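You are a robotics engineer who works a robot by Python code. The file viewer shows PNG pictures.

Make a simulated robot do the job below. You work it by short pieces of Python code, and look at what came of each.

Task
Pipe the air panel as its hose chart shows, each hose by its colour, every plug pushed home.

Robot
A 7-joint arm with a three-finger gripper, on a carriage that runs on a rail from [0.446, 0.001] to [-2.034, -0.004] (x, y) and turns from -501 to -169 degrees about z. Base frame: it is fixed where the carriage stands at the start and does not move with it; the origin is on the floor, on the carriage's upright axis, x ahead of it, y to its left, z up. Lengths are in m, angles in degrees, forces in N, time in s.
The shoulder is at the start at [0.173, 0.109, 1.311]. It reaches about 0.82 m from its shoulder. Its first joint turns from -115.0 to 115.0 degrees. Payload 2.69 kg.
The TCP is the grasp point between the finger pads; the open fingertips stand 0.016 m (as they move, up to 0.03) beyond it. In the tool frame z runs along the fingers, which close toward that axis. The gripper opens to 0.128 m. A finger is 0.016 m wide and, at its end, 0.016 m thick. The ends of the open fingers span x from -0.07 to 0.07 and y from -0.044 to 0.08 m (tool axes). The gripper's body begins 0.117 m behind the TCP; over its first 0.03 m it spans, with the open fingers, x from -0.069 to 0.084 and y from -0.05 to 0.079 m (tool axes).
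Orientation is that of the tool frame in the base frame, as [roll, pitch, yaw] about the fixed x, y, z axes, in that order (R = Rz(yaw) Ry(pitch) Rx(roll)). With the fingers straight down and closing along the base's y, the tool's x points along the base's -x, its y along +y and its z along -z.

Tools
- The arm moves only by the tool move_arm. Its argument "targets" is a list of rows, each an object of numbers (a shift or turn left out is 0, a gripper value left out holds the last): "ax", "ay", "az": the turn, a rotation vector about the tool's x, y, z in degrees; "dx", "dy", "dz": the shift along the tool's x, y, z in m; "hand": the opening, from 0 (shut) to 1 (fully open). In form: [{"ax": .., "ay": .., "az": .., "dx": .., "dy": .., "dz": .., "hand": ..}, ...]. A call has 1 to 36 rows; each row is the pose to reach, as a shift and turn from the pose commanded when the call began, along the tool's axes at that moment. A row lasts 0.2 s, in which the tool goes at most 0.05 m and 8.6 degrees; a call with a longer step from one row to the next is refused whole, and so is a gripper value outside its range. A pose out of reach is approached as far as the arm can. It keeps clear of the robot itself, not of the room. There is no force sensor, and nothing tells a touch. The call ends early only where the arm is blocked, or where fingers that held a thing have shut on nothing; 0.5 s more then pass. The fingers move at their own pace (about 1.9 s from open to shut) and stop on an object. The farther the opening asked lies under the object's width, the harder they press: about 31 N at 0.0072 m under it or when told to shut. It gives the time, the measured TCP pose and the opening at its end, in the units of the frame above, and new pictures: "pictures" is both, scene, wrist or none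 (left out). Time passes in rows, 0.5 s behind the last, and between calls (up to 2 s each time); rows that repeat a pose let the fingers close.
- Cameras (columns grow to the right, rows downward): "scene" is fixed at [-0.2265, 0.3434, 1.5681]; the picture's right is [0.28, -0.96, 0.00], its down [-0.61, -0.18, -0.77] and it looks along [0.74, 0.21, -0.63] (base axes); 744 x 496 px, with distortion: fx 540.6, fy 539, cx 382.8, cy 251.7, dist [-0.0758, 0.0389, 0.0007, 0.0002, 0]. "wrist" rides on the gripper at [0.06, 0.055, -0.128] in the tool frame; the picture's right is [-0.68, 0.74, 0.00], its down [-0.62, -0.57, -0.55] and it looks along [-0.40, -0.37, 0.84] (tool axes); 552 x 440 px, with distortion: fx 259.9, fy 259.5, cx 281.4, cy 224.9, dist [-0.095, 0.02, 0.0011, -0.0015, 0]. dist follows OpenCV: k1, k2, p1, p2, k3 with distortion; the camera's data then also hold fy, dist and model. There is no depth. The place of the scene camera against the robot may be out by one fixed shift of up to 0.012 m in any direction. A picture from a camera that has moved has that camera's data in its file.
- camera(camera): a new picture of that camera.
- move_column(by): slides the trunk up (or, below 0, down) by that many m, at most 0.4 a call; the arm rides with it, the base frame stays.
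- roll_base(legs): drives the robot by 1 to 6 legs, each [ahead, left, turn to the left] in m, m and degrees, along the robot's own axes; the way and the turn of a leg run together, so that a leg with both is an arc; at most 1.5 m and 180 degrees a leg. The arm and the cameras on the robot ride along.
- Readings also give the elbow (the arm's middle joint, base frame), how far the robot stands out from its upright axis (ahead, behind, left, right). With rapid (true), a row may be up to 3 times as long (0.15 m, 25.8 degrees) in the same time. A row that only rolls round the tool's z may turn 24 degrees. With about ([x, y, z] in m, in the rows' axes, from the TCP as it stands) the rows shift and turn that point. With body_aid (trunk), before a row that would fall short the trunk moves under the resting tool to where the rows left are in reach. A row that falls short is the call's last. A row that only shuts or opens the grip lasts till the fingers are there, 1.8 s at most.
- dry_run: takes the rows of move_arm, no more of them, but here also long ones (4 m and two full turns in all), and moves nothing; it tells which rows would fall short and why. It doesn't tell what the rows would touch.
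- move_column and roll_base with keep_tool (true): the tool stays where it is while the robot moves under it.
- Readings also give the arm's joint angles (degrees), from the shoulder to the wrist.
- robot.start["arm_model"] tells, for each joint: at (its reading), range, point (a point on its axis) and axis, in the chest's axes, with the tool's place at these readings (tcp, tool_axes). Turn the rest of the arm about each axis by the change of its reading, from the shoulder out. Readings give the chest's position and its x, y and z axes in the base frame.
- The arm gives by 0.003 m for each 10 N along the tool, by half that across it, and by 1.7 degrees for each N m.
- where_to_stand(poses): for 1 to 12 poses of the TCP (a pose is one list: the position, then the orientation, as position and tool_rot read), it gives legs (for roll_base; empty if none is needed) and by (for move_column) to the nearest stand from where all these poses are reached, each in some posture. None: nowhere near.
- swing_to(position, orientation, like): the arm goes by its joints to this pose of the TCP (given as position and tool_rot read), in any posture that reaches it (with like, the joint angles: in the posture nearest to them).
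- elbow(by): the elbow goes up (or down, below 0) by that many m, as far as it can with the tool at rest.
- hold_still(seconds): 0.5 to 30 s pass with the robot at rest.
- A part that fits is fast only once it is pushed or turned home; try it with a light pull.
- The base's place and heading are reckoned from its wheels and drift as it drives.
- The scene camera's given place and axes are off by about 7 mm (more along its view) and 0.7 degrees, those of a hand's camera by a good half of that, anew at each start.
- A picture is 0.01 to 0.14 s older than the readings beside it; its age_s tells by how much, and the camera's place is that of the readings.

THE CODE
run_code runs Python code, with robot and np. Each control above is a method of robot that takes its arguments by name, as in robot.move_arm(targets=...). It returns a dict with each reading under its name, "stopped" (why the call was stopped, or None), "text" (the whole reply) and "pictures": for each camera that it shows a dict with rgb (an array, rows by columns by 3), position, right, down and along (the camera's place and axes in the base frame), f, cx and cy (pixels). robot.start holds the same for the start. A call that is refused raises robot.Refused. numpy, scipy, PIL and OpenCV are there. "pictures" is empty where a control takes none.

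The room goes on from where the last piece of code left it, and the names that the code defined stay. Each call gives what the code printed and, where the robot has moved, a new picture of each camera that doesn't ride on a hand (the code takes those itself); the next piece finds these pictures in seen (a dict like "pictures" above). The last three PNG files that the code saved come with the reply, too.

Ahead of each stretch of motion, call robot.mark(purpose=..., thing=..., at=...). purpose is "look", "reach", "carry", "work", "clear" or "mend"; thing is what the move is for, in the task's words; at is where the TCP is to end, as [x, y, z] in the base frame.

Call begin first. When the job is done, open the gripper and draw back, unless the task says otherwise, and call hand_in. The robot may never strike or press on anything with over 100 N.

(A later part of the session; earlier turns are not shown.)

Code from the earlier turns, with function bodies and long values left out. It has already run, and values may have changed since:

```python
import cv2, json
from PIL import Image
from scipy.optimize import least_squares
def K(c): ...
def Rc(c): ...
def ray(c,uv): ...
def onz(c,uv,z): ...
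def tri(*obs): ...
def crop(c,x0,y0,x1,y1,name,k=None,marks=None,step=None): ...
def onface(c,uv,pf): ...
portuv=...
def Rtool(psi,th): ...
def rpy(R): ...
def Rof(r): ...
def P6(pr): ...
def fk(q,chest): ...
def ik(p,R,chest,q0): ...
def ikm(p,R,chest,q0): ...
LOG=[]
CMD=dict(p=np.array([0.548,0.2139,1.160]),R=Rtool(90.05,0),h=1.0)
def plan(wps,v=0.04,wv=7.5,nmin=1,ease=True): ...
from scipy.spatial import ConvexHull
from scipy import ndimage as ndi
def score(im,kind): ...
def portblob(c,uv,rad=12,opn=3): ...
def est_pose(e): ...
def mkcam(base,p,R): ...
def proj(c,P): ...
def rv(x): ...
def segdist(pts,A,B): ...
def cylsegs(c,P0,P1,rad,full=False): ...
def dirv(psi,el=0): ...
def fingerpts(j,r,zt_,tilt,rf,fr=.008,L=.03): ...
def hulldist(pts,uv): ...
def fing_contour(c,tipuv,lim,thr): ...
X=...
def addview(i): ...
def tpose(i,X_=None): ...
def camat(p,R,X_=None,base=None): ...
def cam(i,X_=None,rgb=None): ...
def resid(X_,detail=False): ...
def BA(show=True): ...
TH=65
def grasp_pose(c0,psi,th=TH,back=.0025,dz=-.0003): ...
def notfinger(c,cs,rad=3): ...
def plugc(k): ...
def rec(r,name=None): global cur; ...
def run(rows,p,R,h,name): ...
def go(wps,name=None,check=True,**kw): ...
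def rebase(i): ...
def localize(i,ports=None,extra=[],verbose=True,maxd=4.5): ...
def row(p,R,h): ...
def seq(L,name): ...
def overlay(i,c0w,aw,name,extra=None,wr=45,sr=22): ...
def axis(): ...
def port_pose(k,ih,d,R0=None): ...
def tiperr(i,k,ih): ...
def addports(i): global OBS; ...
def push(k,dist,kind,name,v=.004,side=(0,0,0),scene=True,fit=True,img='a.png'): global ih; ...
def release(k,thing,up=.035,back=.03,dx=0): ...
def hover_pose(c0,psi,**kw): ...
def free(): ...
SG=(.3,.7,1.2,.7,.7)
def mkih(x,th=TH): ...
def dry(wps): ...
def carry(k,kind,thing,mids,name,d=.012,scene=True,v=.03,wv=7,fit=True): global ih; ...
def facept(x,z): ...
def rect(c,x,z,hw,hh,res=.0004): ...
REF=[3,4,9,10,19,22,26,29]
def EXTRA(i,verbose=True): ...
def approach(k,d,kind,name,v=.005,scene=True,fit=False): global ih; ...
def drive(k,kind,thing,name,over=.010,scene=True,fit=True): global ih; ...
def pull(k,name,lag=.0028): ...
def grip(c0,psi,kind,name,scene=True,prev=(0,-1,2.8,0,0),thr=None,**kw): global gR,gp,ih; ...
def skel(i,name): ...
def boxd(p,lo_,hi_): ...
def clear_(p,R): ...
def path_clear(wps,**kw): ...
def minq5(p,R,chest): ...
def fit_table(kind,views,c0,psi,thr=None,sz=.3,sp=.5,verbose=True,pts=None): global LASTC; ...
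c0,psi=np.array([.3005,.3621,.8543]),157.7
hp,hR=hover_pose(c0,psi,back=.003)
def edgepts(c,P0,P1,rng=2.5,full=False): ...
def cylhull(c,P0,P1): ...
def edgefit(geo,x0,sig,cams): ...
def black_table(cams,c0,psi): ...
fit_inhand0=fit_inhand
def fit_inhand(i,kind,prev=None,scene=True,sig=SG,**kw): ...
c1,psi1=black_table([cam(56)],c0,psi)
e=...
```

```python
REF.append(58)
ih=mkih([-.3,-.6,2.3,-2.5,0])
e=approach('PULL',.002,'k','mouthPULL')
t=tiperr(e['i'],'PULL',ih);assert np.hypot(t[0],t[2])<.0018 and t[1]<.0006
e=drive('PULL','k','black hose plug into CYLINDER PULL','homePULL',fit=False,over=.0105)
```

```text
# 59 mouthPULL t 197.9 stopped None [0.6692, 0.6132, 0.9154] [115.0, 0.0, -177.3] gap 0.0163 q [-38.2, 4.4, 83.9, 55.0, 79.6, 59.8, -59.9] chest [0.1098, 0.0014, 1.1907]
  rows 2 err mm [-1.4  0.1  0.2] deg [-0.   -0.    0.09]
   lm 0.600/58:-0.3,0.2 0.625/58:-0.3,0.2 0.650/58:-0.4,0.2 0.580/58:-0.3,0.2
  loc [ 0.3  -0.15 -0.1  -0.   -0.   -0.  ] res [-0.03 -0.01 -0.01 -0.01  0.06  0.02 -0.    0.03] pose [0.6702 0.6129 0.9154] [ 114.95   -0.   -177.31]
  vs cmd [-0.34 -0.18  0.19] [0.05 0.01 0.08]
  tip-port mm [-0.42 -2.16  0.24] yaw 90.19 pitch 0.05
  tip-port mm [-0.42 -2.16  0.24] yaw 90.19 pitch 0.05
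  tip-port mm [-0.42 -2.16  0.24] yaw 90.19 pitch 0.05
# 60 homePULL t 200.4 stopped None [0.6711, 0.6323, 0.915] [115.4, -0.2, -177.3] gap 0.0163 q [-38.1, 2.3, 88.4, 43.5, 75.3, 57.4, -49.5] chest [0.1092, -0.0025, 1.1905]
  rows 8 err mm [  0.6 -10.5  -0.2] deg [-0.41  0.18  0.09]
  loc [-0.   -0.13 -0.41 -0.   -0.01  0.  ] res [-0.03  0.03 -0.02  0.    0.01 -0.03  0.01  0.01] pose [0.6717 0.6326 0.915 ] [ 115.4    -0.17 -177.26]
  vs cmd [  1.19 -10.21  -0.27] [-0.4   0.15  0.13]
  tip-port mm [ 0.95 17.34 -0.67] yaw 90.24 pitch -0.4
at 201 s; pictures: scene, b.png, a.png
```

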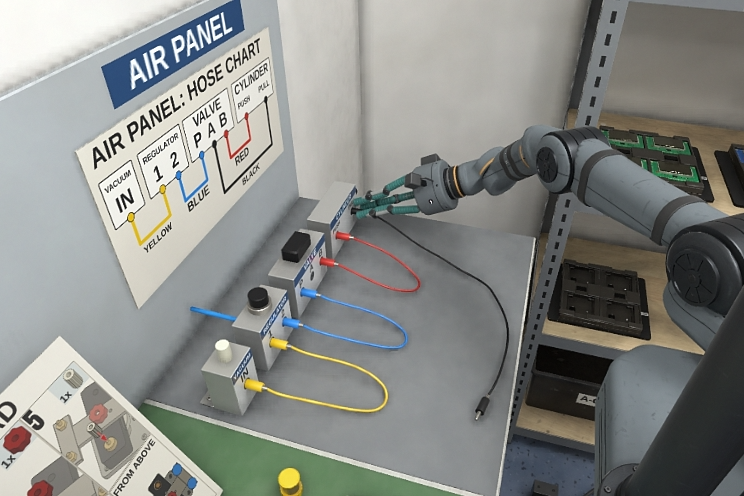

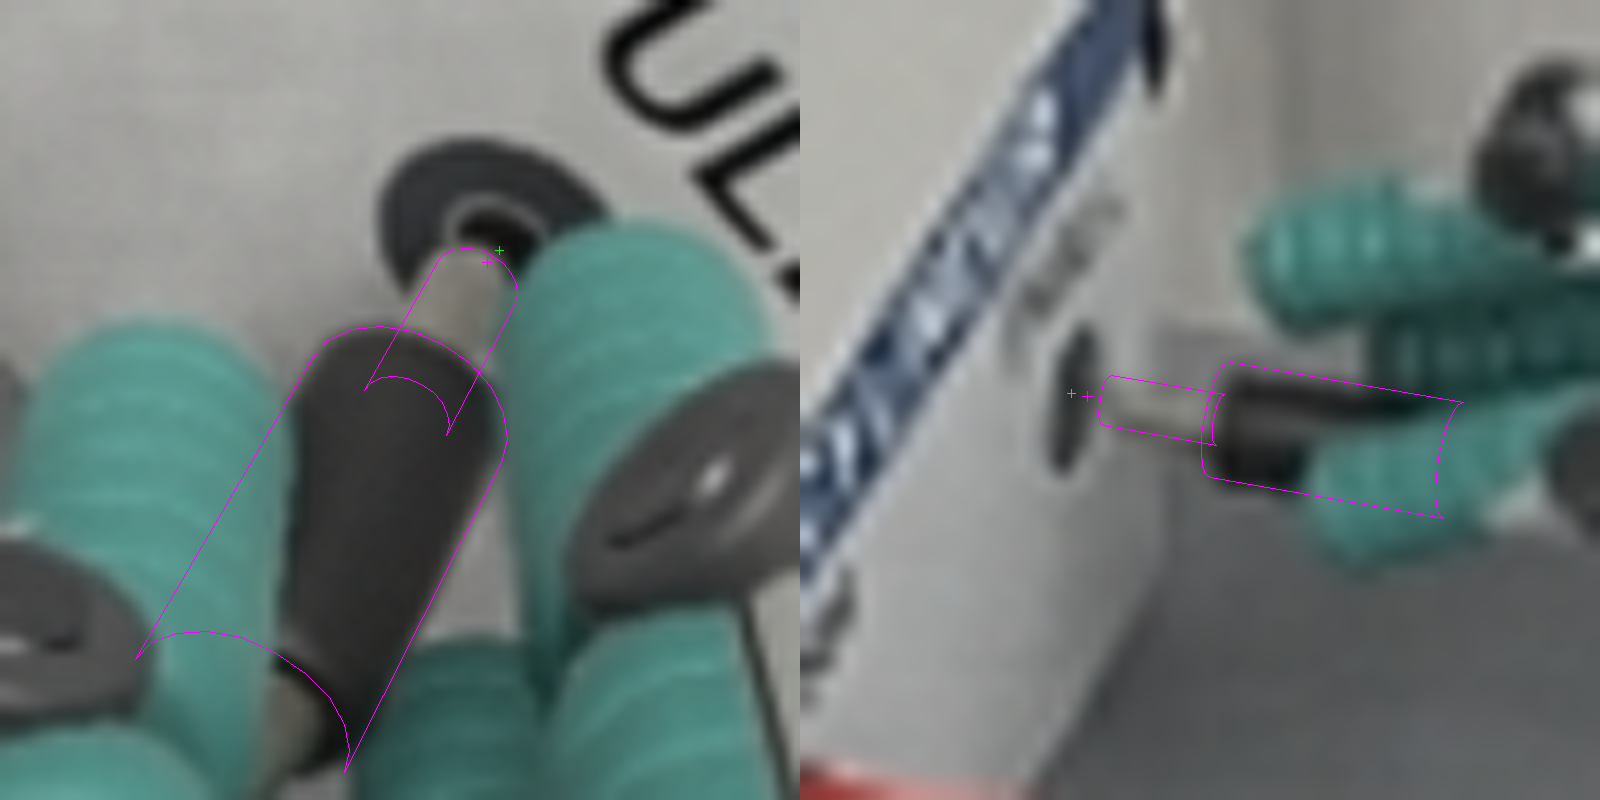

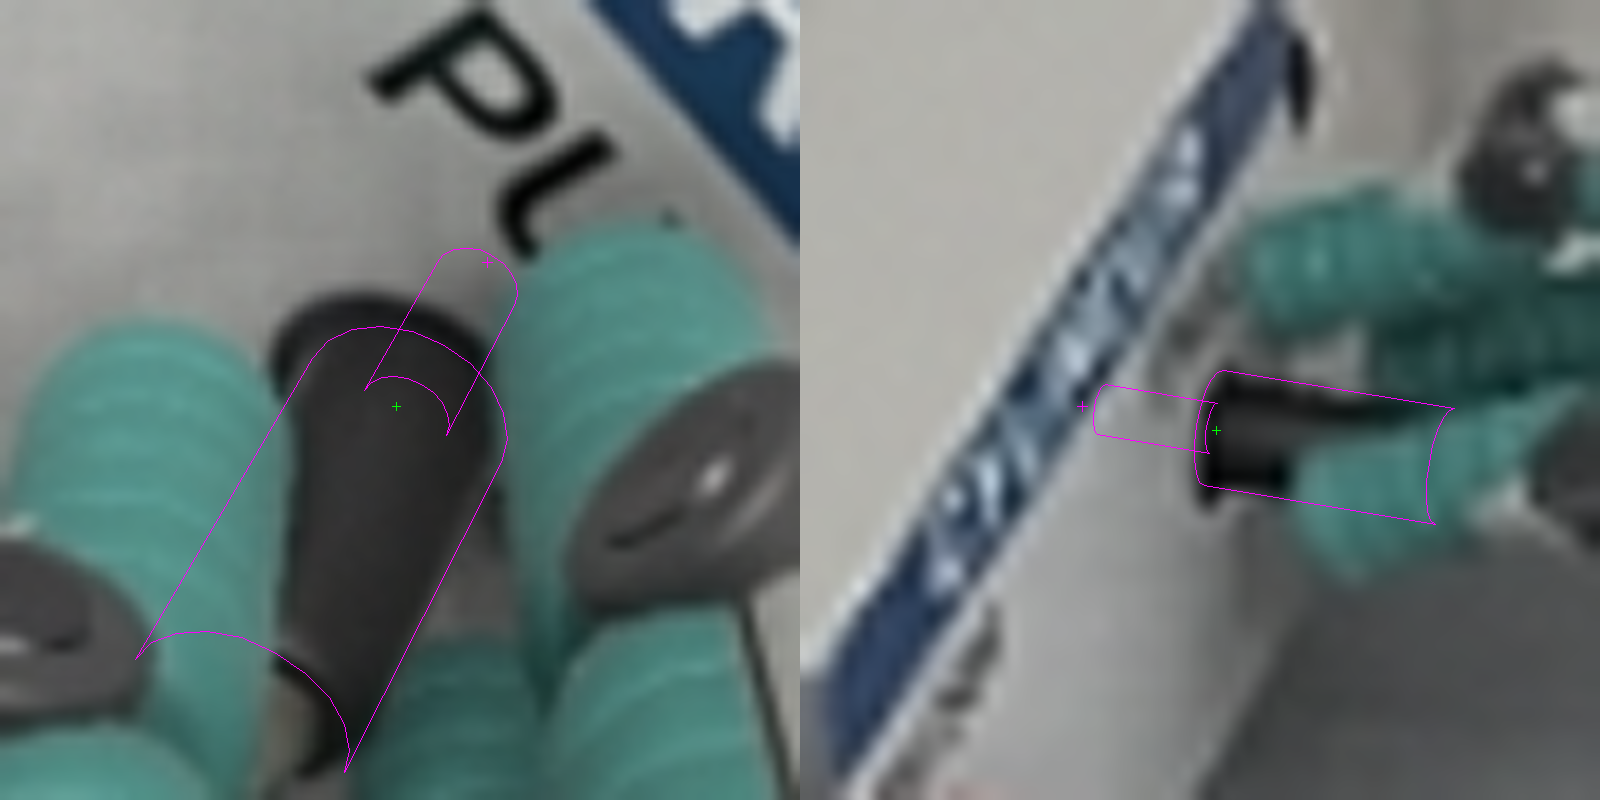

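```python
def press(k,dist,name):
    e=go([(CMD['p']+axis()*dist,CMD['R'])],name,v=.004,ease=False)
    p,R=localize(e['i'],ports=[x for x in free() if x!=k],extra=EXTRA(e['i'],False));e['tip']=tiperr(e['i'],k,ih)
    overlay(e['i'],p+R@ih[1],R@ih[2],'a.png',extra=[X['p_'+k]/1000],wr=35)
    return e
e=press('PULL',.003,'firmPULL')
for i in (60,61): print(proj(cam(i),X['p_PULL']/1000))
```

```text
# 61 firmPULL t 203.7 stopped None [0.6713, 0.6324, 0.9151] [115.8, -0.4, -177.1] gap 0.0163 q [-38.0, 2.0, 88.8, 42.1, 74.0, 57.2, -47.6] chest [0.1082, -0.0043, 1.1908]
  rows 1 err mm [  0.8 -13.4  -0.1] deg [-0.82  0.36  0.3 ]
  loc [ 0.44  0.16 -0.04 -0.   -0.01  0.  ] res [-0.07  0.04  0.   -0.02  0.08 -0.07  0.03  0.06] pose [0.6719 0.6328 0.9151] [ 115.81   -0.44 -177.12]
  vs cmd [  1.39 -13.04  -0.17] [-0.83  0.4   0.28]
  tip-port mm [ 0.9  17.34 -0.99] yaw 90.39 pitch -0.83
[[284.1757 187.0759]]
[[284.3478 186.9839]]
at 204 s; pictures: scene, a.png
```

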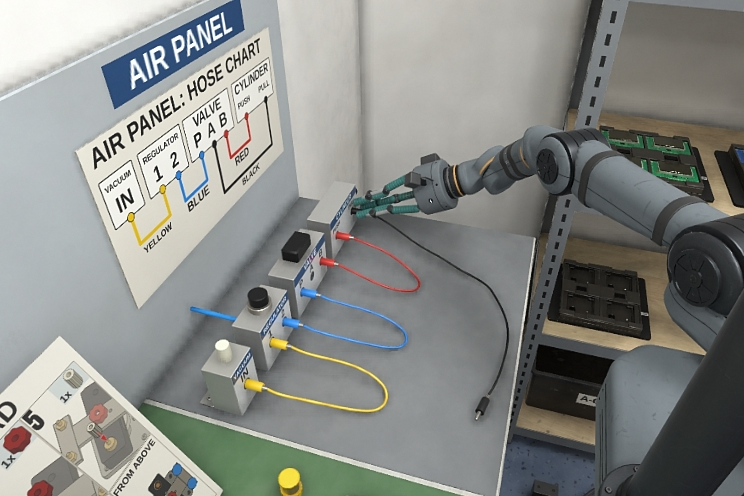

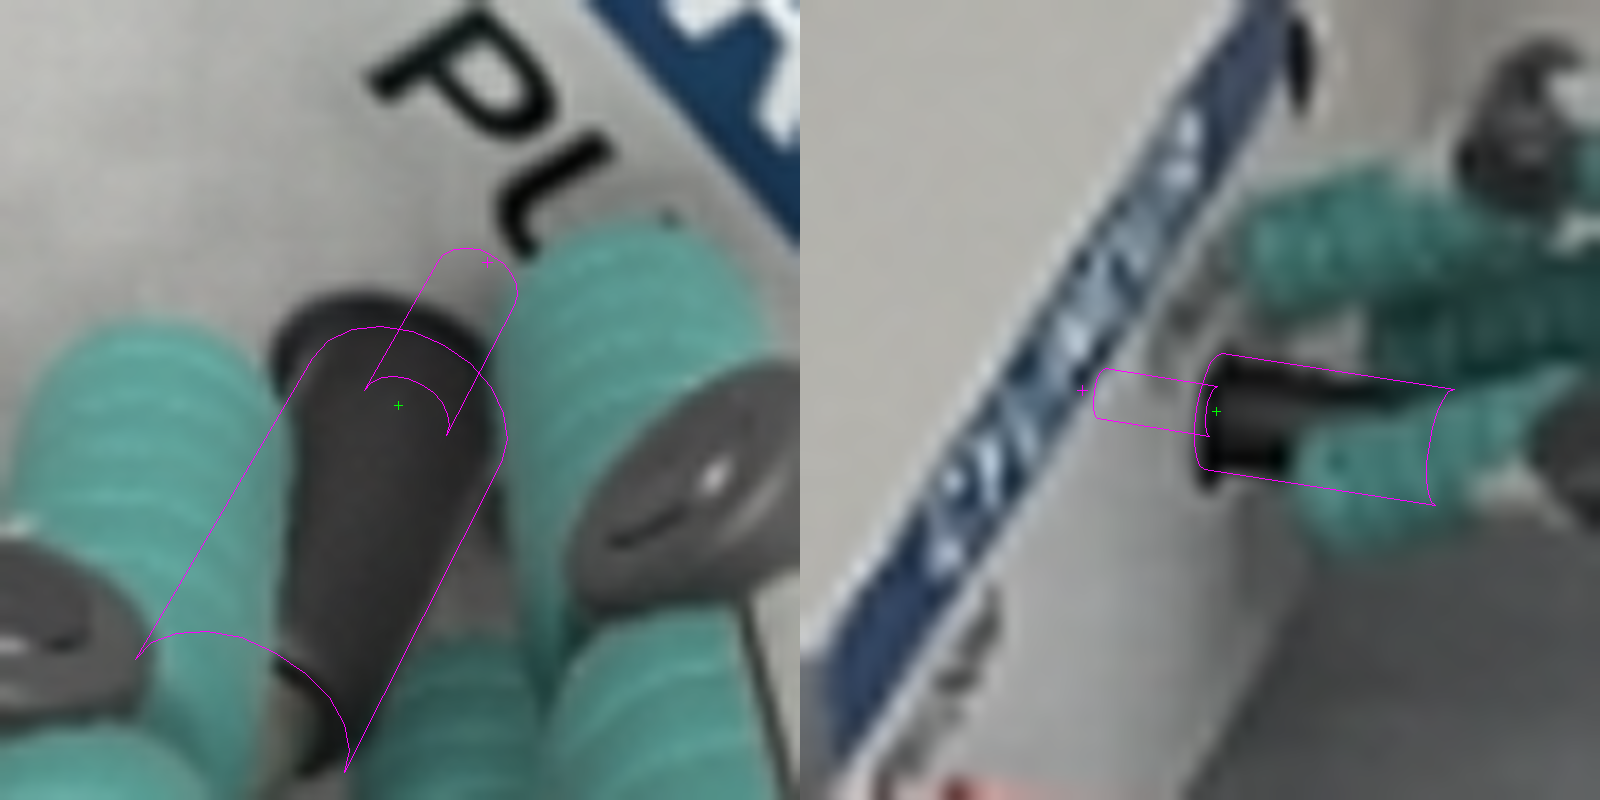

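```python
t0=e['tip']
t=pull('PULL','pullPULL');assert t[1]>t0[1]-.0006
e=release('PULL','black hose plug in CYLINDER PULL')
localize(e['i'],ports=free(),extra=EXTRA(e['i'],False))
overlay(e['i'],X['p_PULL']/1000-axis()*.0144,axis(),'b.png')
cS=cam('S',rgb=e['S']['rgb'])
c0,psi,_=fit_table('k',[cS],onz(cS,(482.5,405.5),.8543),168,thr=-85)
c0,psi=black_table([cS],c0,psi)
robot.mark(purpose='reach',thing='second black hose plug',at=[float(x) for x in grasp_pose(c0,psi)[0]])
hp,hR=hover_pose(c0,psi,back=.003)
e=go([(np.array([.47,.455,.955]),Rtool(133,TH)),(hp-[0,0,.003],hR)],'hoverK2',v=.04,wv=7)
localize(e['i'],ports=free(),extra=EXTRA(e['i']))
c1,psi1=black_table([cam(e['i'])],c0,psi)
overlay(e['i'],c1,dirv(psi1),'a.png',wr=35)
crop(e['W'],0,0,552,440,'c.png',k=2)
```

```text
# 62 pullPULL t 207.3 stopped None [0.6707, 0.6321, 0.9145] [115.0, 0.1, -177.6] gap 0.0163 q [-38.5, 2.9, 86.9, 47.6, 78.3, 57.7, -53.8] chest [0.1105, 0.0011, 1.1904]
  rows 3 err mm [ 0.1  2.1 -0.7] deg [ 0.   -0.1  -0.21]
  loc [-0.41  0.38 -0.2  -0.   -0.   -0.  ] res [-0.03  0.02 -0.06  0.   -0.03 -0.06  0.1  -0.  ] pose [0.6713 0.6324 0.9146] [ 114.89    0.07 -177.56]
  vs cmd [ 0.79  2.38 -0.67] [ 0.11 -0.07 -0.16]
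  tip-port mm [ 0.95 17.28 -0.56] yaw 89.94 pitch 0.11
# 63 relPULL t 209.7 stopped None [0.6696, 0.6001, 0.9505] [114.9, 0.1, -177.3] gap 0.0305 q [-37.7, 5.1, 76.1, 64.5, 79.7, 61.1, -62.6] chest [0.1097, -0.0001, 1.1914]
  rows 5 err mm [-1.   0.1  0.3] deg [ 0.1  -0.1   0.09]
  loc [ 0.18 -0.19 -0.71 -0.01 -0.01  0.  ] res [-0.04  0.05 -0.03 -0.01 -0.01 -0.04  0.05  0.05] pose [0.6706 0.5996 0.9501] [ 114.85    0.09 -177.26]
  vs cmd [ 0.04 -0.35 -0.13] [ 0.16 -0.08  0.13]
  plug [285.48 325.1  854.29 167.85  -0.13] +- [0.48 0.21 0.3  1.27 0.51] med 0.23
  edgefit [287.87 324.7  854.29 168.22] +- [0.51 0.21 0.3  1.24] [37] med 0.35
# 64 hoverK2 t 212.5 stopped None [0.3231, 0.3148, 0.8916] [115.1, -0.1, -101.6] gap 0.0305 q [-26.7, -9.6, 72.9, 105.8, 25.6, 77.7, -110.9] chest [0.1097, 0.0002, 1.1914]
  rows 12 err mm [ 1.4 -2.8  0. ] deg [-0.12 -0.08  0.19]
   lm 
  loc [0. 0. 0. 0. 0. 0.] res [] pose [0.3229 0.315  0.8915] [ 115.05   -0.1  -101.56]
  vs cmd [ 1.27 -2.64 -0.01] [-0.11 -0.03  0.23]
  edgefit [284.17 326.26 854.3  167.23] +- [0.35 0.23 0.29 0.6 ] [61] med 0.02
at 212 s; pictures: scene, b.png, a.png, c.png
```

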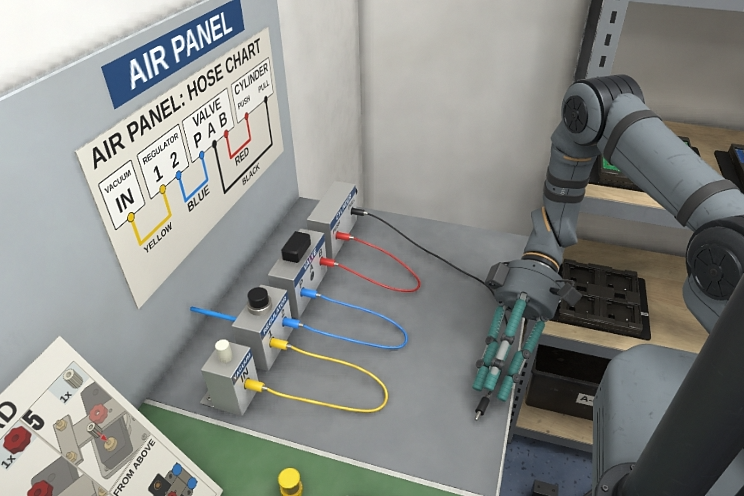

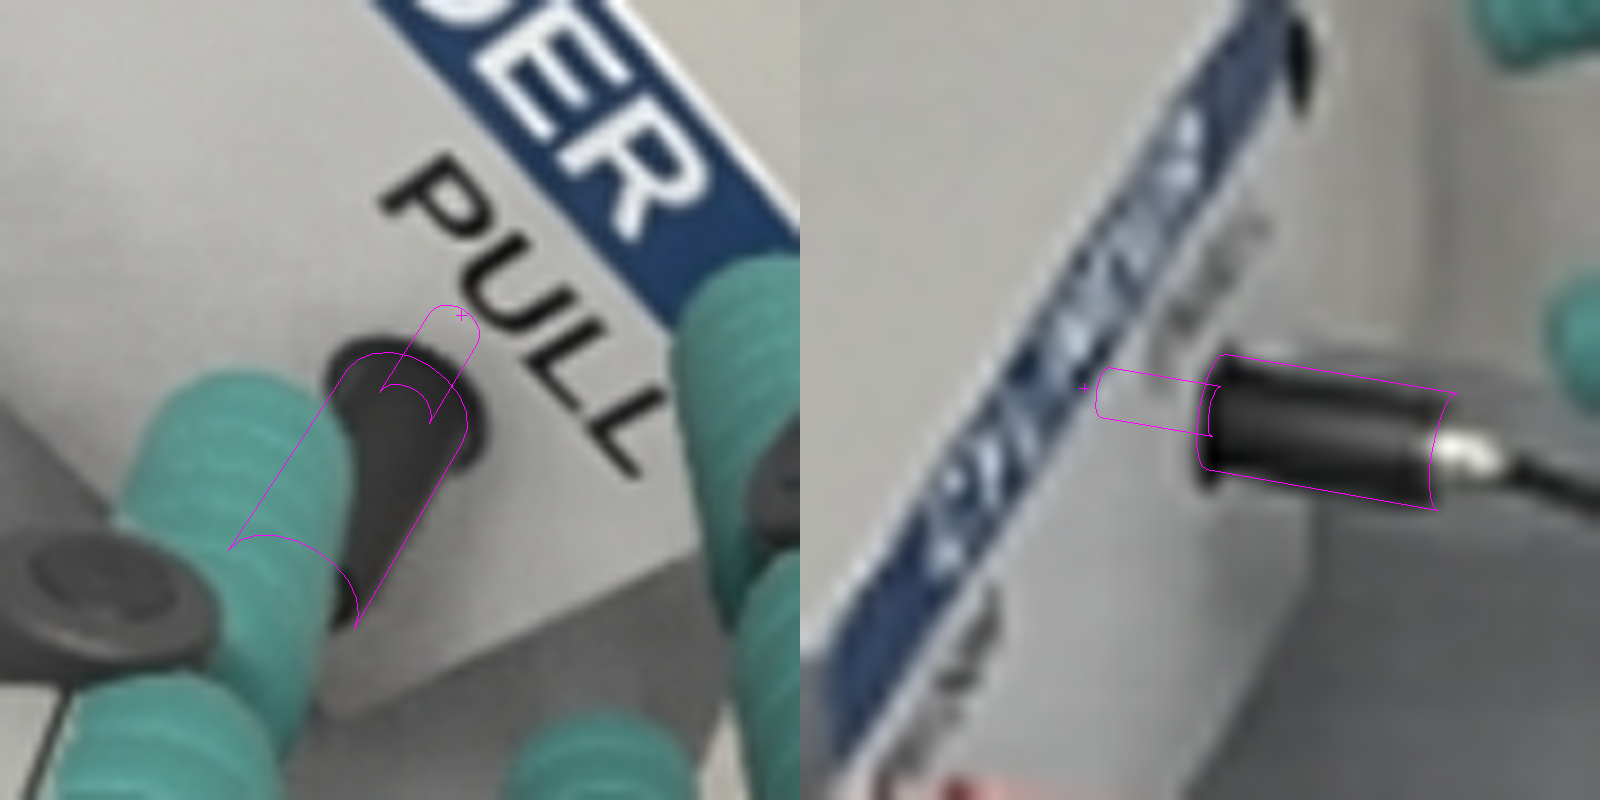

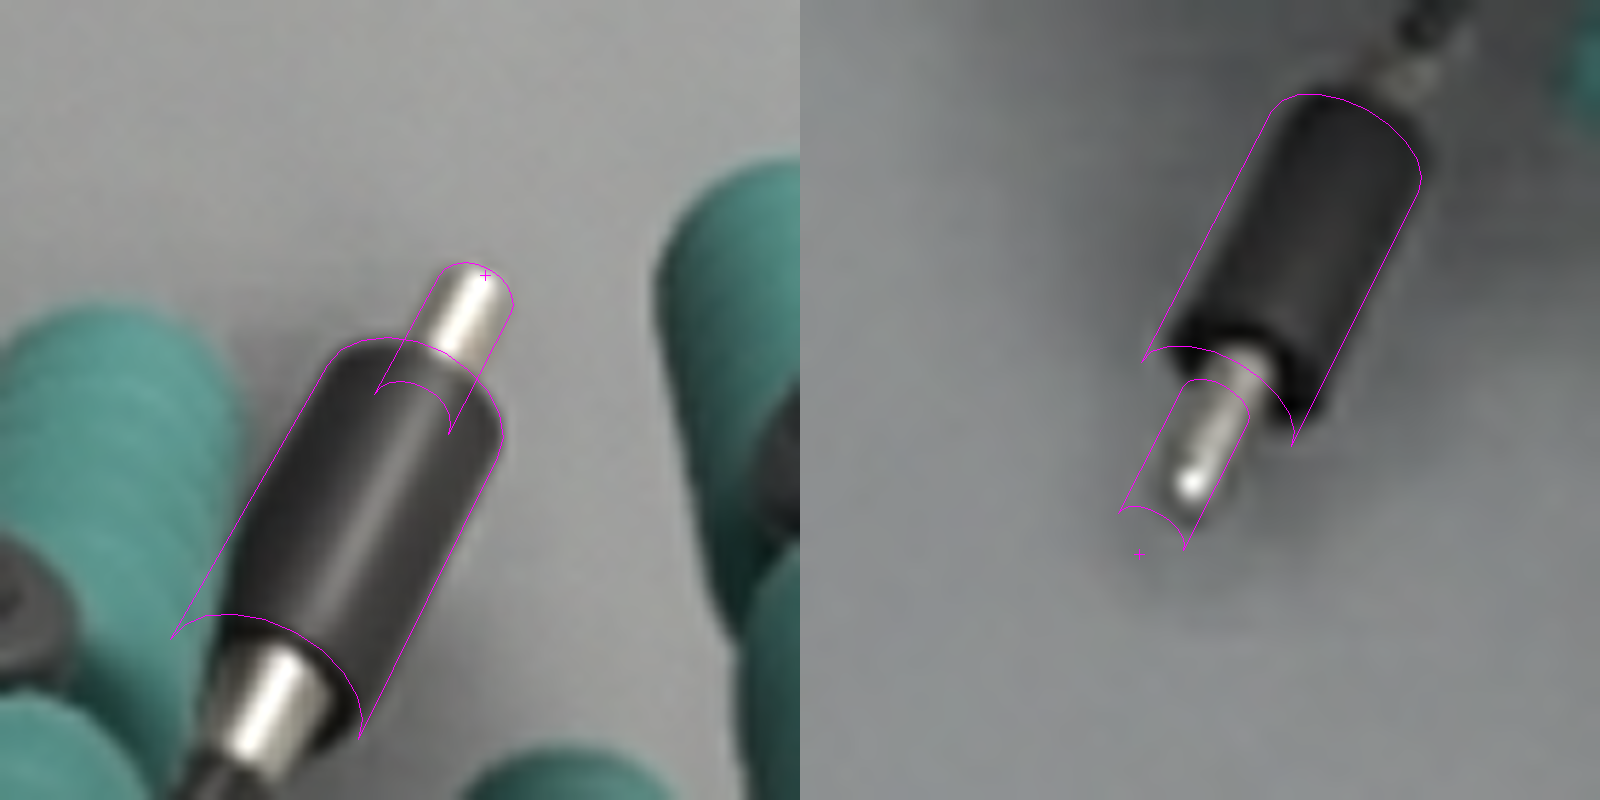

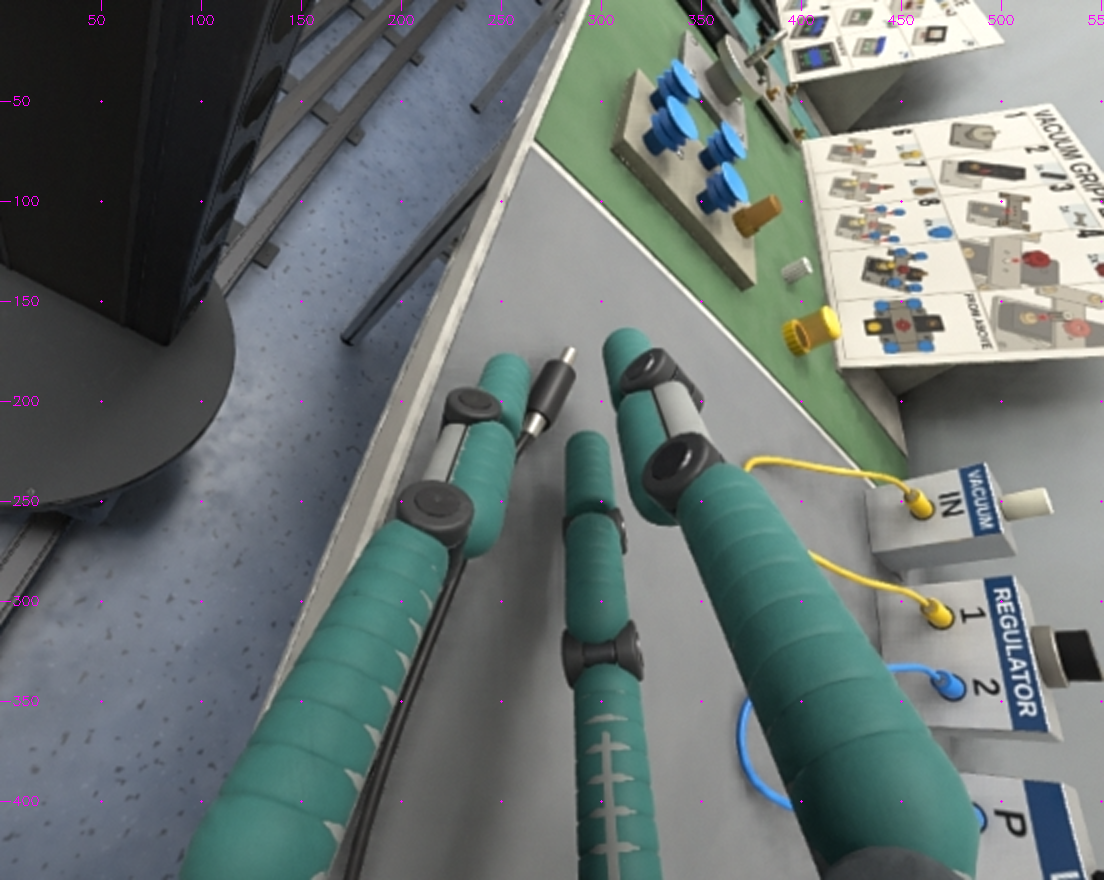

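```python
e=grip(c1,167.0,'k','gripK2',back=.0032,scene=False)
assert abs(ih[0][3])<6 and ih[0][2]>1
e=carry('A','k','black hose plug to VALVE A',[([.305,.375,.893],150),([.405,.49,.912],110),([.446,.575,.905],93)],'preA',scene=False,v=.032)
```

```text
# 65 gripK2 t 218.5 stopped None [0.3107, 0.3222, 0.8755] [114.5, 0.1, -102.9] gap 0.0166 q [-27.8, -9.4, 75.8, 106.1, 29.8, 75.7, -113.0] chest [0.1097, -0.0003, 1.1914]
  rows 5 err mm [0.5 2.  0.5] deg [0.21 0.46 0.1 ]
  loc [0. 0. 0. 0. 0. 0.] res [] pose [0.3108 0.3213 0.8758] [ 114.54    0.08 -102.97]
  vs cmd [0.59 1.09 0.84] [0.19 0.43 0.03]
  edgefit [-0.15 -0.93  1.41  1.66 -0.3 ] +- [0.24 0.44 0.54 0.85 0.77] [49] med 0.2
# 66 preA t 222.7 stopped None [0.4495, 0.6015, 0.9174] [114.7, -0.1, 178.5] gap 0.0166 q [-53.9, 3.3, 67.2, 119.4, 119.6, 83.7, -118.2] chest [0.1099, -0.0001, 1.1914]
  rows 14 err mm [ 0.8 -2.   2. ] deg [0.   0.1  0.05]
   lm 0.432/43:0.7,0.5 0.465/43:0.9,0.6 0.600/58:1.4,0.8 0.404/43:0.6,0.5 0.449/43:0.8,0.5 0.495/51:1.0,0.5 0.580/58:1.2,0.5
  loc [-0.57  0.53 -0.82 -0.01  0.03  0.01] res [ 0.01 -0.   -0.02 -0.01 -0.17 -0.01  0.04  0.    0.02 -0.   -0.03 -0.03  0.02 -0.01] pose [0.4491 0.6028 0.9166] [114.71  -0.17 178.55]
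  vs cmd [ 0.37 -0.67  1.23] [-0.01  0.16  0.1 ]
  edgefit [-0.27 -0.75  1.3   2.68 -0.5 ] +- [0.24 0.44 0.53 0.99 0.72] [44] med 0.17
  tip-port mm [ -0.21 -12.79   1.3 ] yaw 91.24 pitch -0.21
at 223 s; pictures: scene, b.png, a.png, c.png
```

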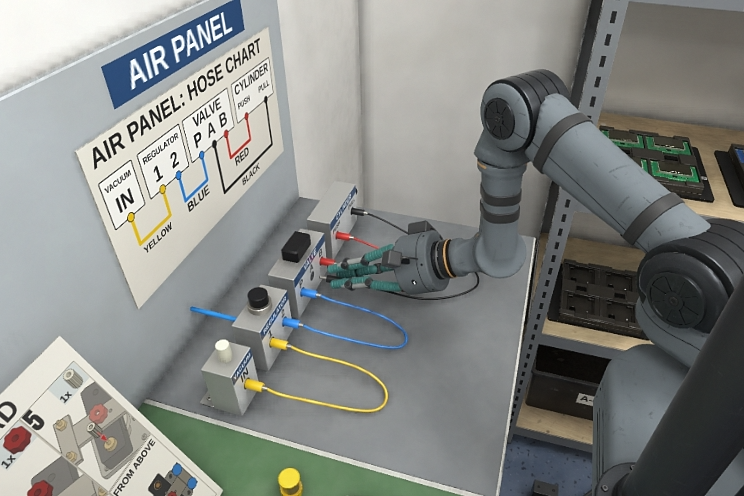

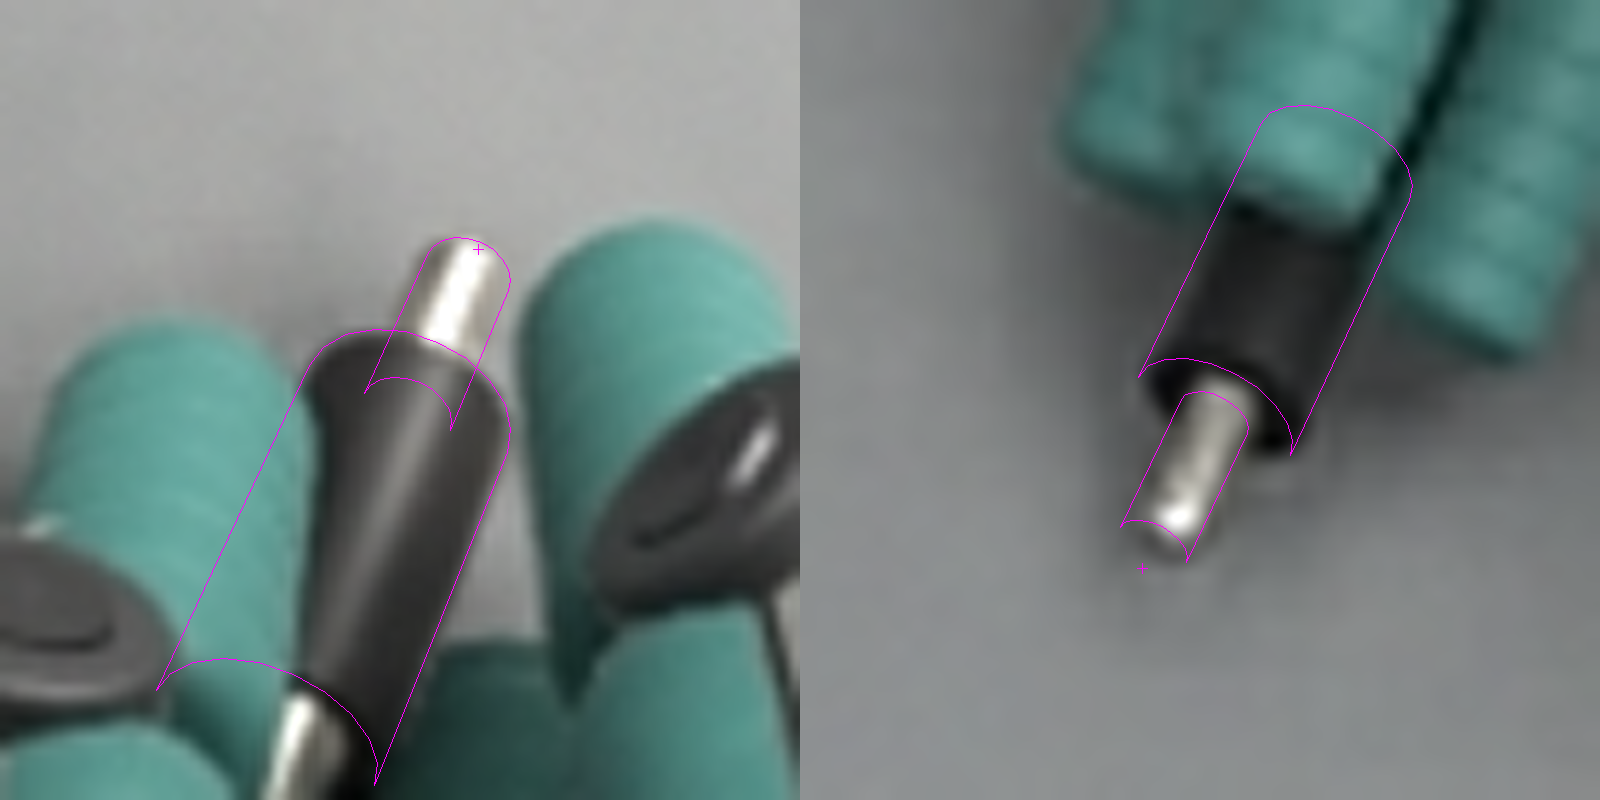

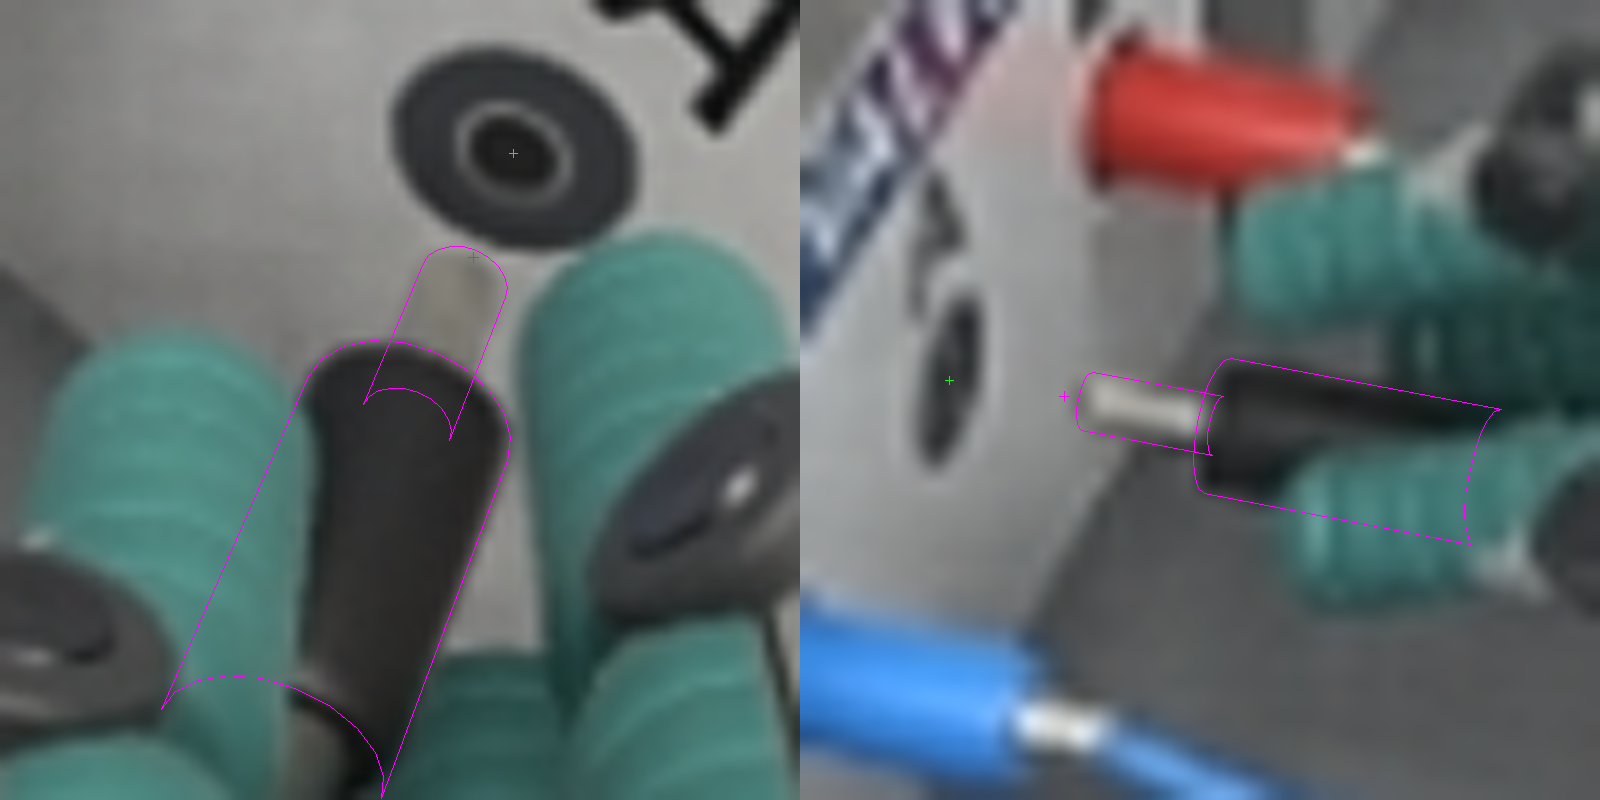

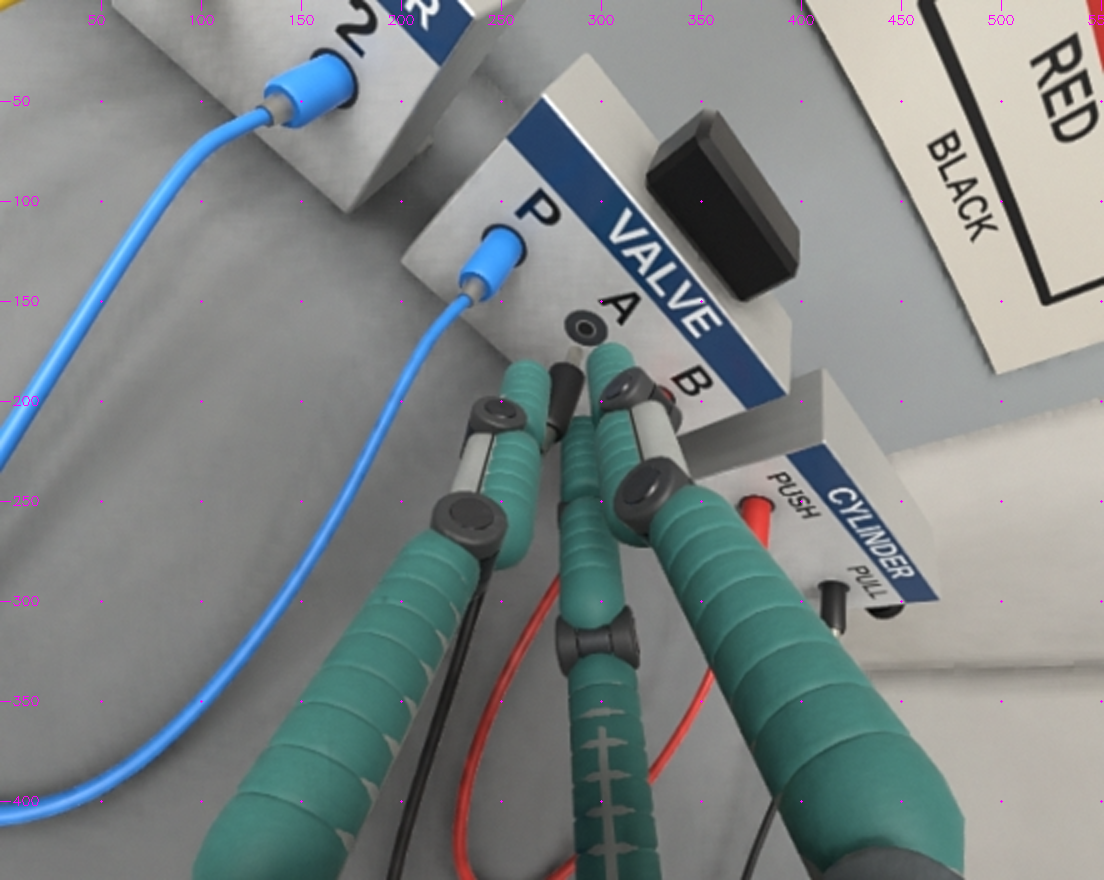

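```python
REF.append(66)
ih=mkih([-.15,-.75,1.25,2.2,-.4])
e=approach('A',.002,'k','mouthA')
t=tiperr(e['i'],'A',ih);assert np.hypot(t[0],t[2])<.0018 and t[1]<.0006
e=drive('A','k','black hose plug into VALVE A','homeA',fit=False,over=.0115)
```

```text
# 67 mouthA t 226.4 stopped None [0.4487, 0.6155, 0.9151] [114.6, 0.3, 177.7] gap 0.0166 q [-55.3, 3.1, 67.8, 117.7, 122.2, 82.9, -117.6] chest [0.1097, 0.0002, 1.1914]
  rows 3 err mm [ 0.3  1.9 -0.1] deg [-0.01 -0.31 -0.21]
   lm 0.432/43:0.7,0.6 0.465/43:0.7,0.6 0.600/58:0.5,0.7 0.404/66:0.8,0.6 0.495/51:0.7,0.7 0.580/58:0.6,0.6
  loc [-0.77 -0.13 -0.52 -0.    0.01 -0.  ] res [ 0.02 -0.   -0.01 -0.01 -0.09  0.06 -0.02 -0.05 -0.07  0.01  0.07 -0.  ] pose [0.4476 0.6147 0.9147] [114.58   0.3  177.68]
  vs cmd [-0.89  1.07 -0.5 ] [ 0.01 -0.3  -0.22]
  tip-port mm [-0.55 -0.93 -0.49] yaw 89.88 pitch 0.01
  tip-port mm [-0.55 -0.93 -0.49] yaw 89.88 pitch 0.01
  tip-port mm [-0.55 -0.93 -0.49] yaw 89.88 pitch 0.01
# 68 homeA t 228.9 stopped None [0.4508, 0.6333, 0.9149] [115.6, -0.4, 178.2] gap 0.0166 q [-56.4, 2.7, 67.6, 112.6, 124.1, 76.0, -111.0] chest [0.1097, -0.0022, 1.1924]
  rows 8 err mm [  2.4 -11.   -0.3] deg [-0.99  0.43  0.3 ]
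  loc [-1.64  0.2  -0.53 -0.    0.01 -0.01] res [-0.05  0.   -0.07 -0.07 -0.15  0.03  0.05 -0.05  0.12  0.05] pose [0.4486 0.6337 0.9148] [115.54  -0.4  178.16]
  vs cmd [  0.25 -10.63  -0.41] [-0.93  0.43  0.26]
  tip-port mm [-0.21 17.72 -1.32] yaw 90.37 pitch -0.93
at 230 s; pictures: scene, b.png, a.png
```

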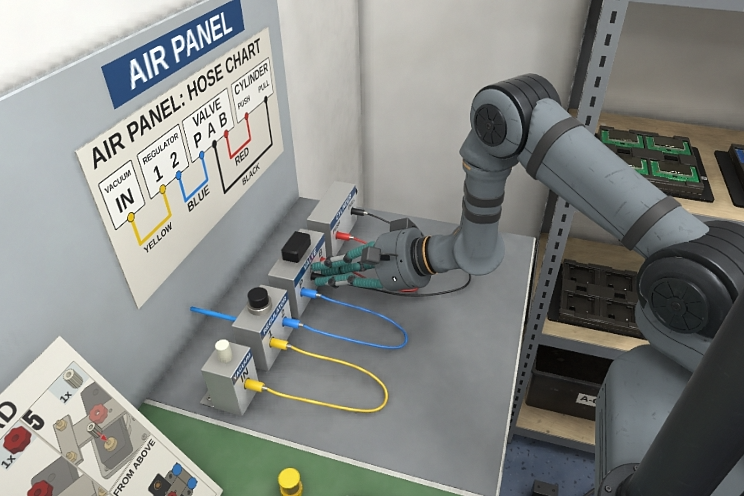

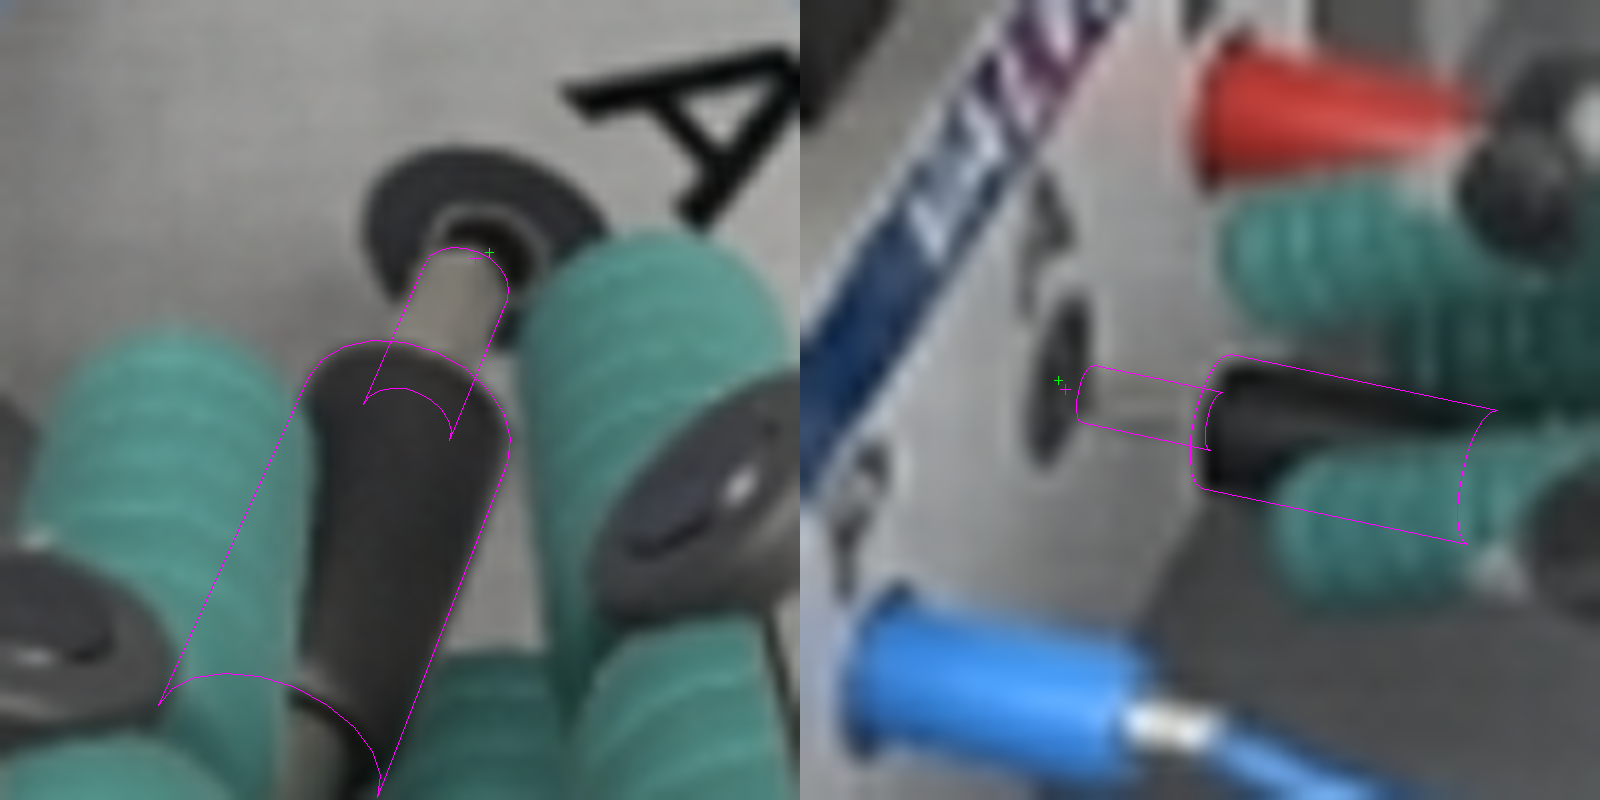

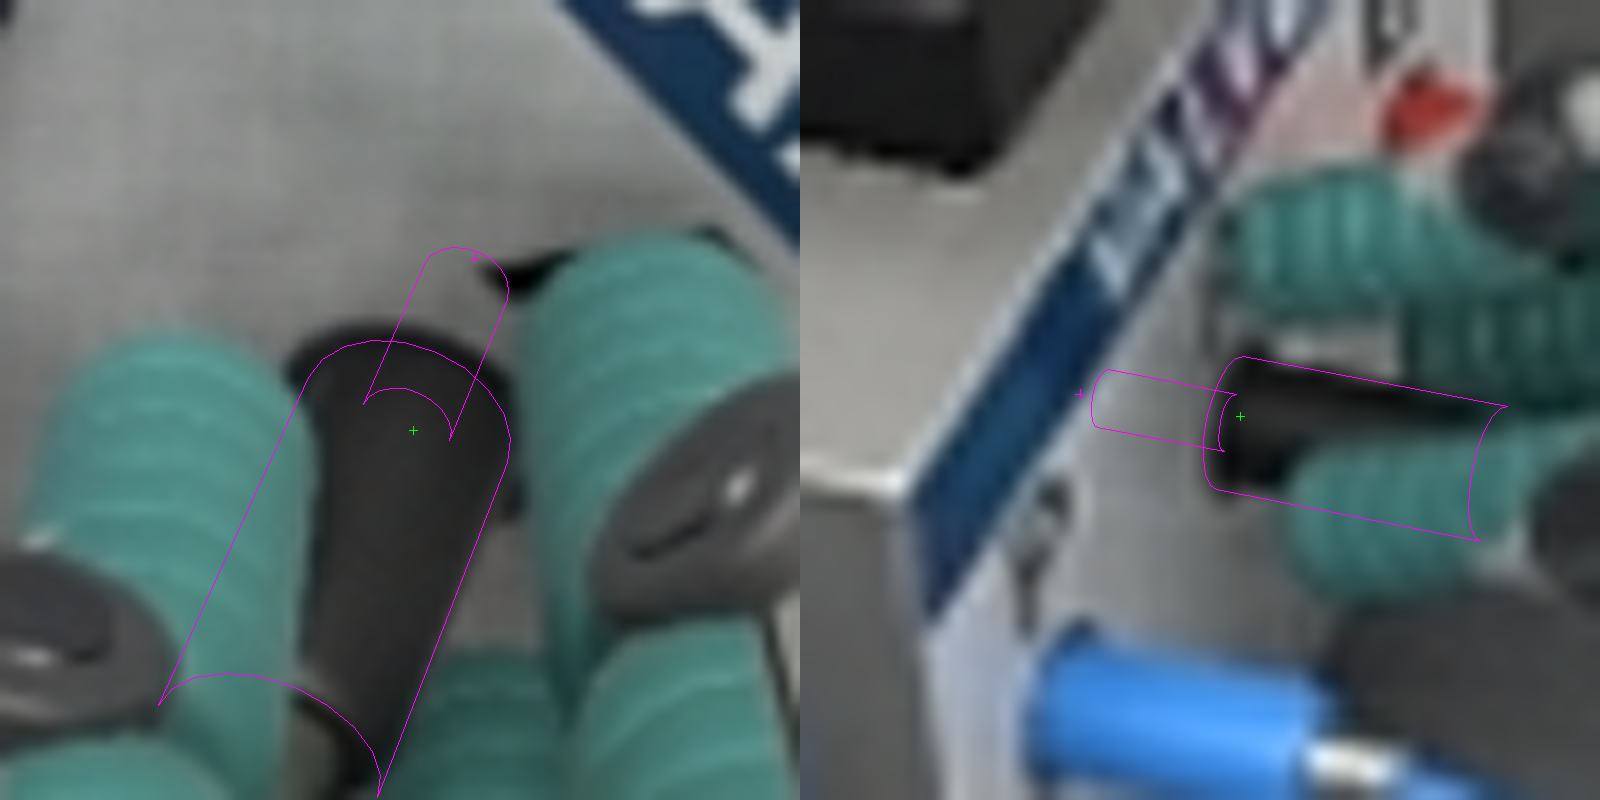

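```python
t0=e['tip']
t=pull('A','pullA');assert t[1]>t0[1]-.0006
HO=.027/.128
e=release('A','black hose plug in VALVE A',up=.04)
localize(e['i'],ports=[],extra=EXTRA(e['i'],False))
robot.mark(purpose='clear',thing='air panel',at=[.46,.48,1.04])
e=go([(np.array([.453,.555,.99]),Rtool(89,58),.35),(np.array([.46,.48,1.04]),Rtool(90,48),1.0)],'end',v=.025,wv=5)
localize(e['i'],ports=[],extra=EXTRA(e['i'],False))
crop(e['W'],0,0,552,440,'c.png',k=2)
imgs=[robot.camera(camera='scene')['pictures']['scene']['rgb'] for _ in range(4)]
cS=cam('S',rgb=np.mean(imgs,0).round().astype(np.uint8))
def tiles(c,name,rad_):
    T_=[]
    for k in portuv:
        c0w=X['p_'+k]/1000-axis()*.0141;u,v=proj(c,c0w)[0];x0=int(np.clip(int(u)-rad_,0,c['rgb'].shape[1]-2*rad_));y0=int(np.clip(int(v)-rad_,0,c['rgb'].shape[0]-2*rad_));kk=400/(2*rad_)
        o=cv2.resize(np.ascontiguousarray(c['rgb'][y0:y0+2*rad_,x0:x0+2*rad_]),(400,400),interpolation=cv2.INTER_CUBIC)
        for a_,b_ in zip(*cylsegs(c,c0w-axis()*.0141,c0w+axis()*.0141,.007)): cv2.line(o,tuple(int(z) for z in (a_-[x0,y0]+.5)*kk),tuple(int(z) for z in (b_-[x0,y0]+.5)*kk),(255,0,255),1)
        cv2.putText(o,k,(5,25),0,.8,(255,255,255),2);T_.append(o)
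    Image.fromarray(np.vstack([np.hstack(T_[:4]),np.hstack(T_[4:])])).save(name)
tiles(cS,'a.png',14);tiles(cam(e['i']),'b.png',20)
```

```text
# 69 pullA t 232.6 stopped None [0.4506, 0.633, 0.9144] [114.5, 0.0, 178.2] gap 0.0166 q [-56.0, 2.7, 68.2, 113.4, 123.2, 79.0, -113.3] chest [0.1105, -0.0001, 1.1907]
  rows 3 err mm [ 2.2  2.1 -0.8] deg [ 0.1  -0.01  0.29]
  loc [-1.25 -0.18 -0.35 -0.    0.02 -0.01] res [ 0.01 -0.   -0.03 -0.02 -0.13  0.08 -0.02 -0.09  0.07  0.04] pose [0.4485 0.6335 0.9141] [114.44  -0.13 178.13]
  vs cmd [ 0.09  2.59 -1.04] [0.16 0.11 0.22]
  tip-port mm [-0.19 17.92 -0.88] yaw 90.33 pitch 0.16
# 70 relA t 235.1 stopped None [0.4482, 0.6011, 0.9551] [114.3, -0.1, 177.9] gap 0.0273 q [-54.2, 3.5, 59.6, 124.8, 120.3, 81.9, -116.2] chest [0.1097, -0.0008, 1.1915]
  rows 5 err mm [-0.3  0.2 -0.1] deg [ 0.3   0.08 -0.01]
  loc [-0.97 -0.45 -0.67 -0.01  0.01  0.01] res [ 0.04 -0.   -0.07  0.01 -0.04 -0.03 -0.05  0.01 -0.01  0.02] pose [0.4481 0.6007 0.9544] [114.37  -0.14 178.03]
  vs cmd [-0.42 -0.17 -0.75] [0.24 0.13 0.12]
# 71 end t 237.1 stopped None [0.4614, 0.4785, 1.0401] [131.9, -0.1, 179.8] gap 0.1282 q [-44.6, 3.1, 23.0, 141.4, 106.3, 45.5, -83.1] chest [0.1097, -0.0007, 1.1915]
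  rows 7 err mm [ 1.4 -1.5  0.1] deg [ 0.1  0.1 -0.2]
  loc [-0.4   0.09 -0.02  0.    0.01  0.01] res [-0.03 -0.01 -0.03  0.01  0.03 -0.02  0.01 -0.02 -0.02 -0.01] pose [0.4616 0.4789 1.0397] [131.87  -0.11 179.83]
  vs cmd [ 1.62 -1.07 -0.32] [ 0.13  0.11 -0.17]
at 237 s; pictures: scene, c.png, a.png, b.png
```

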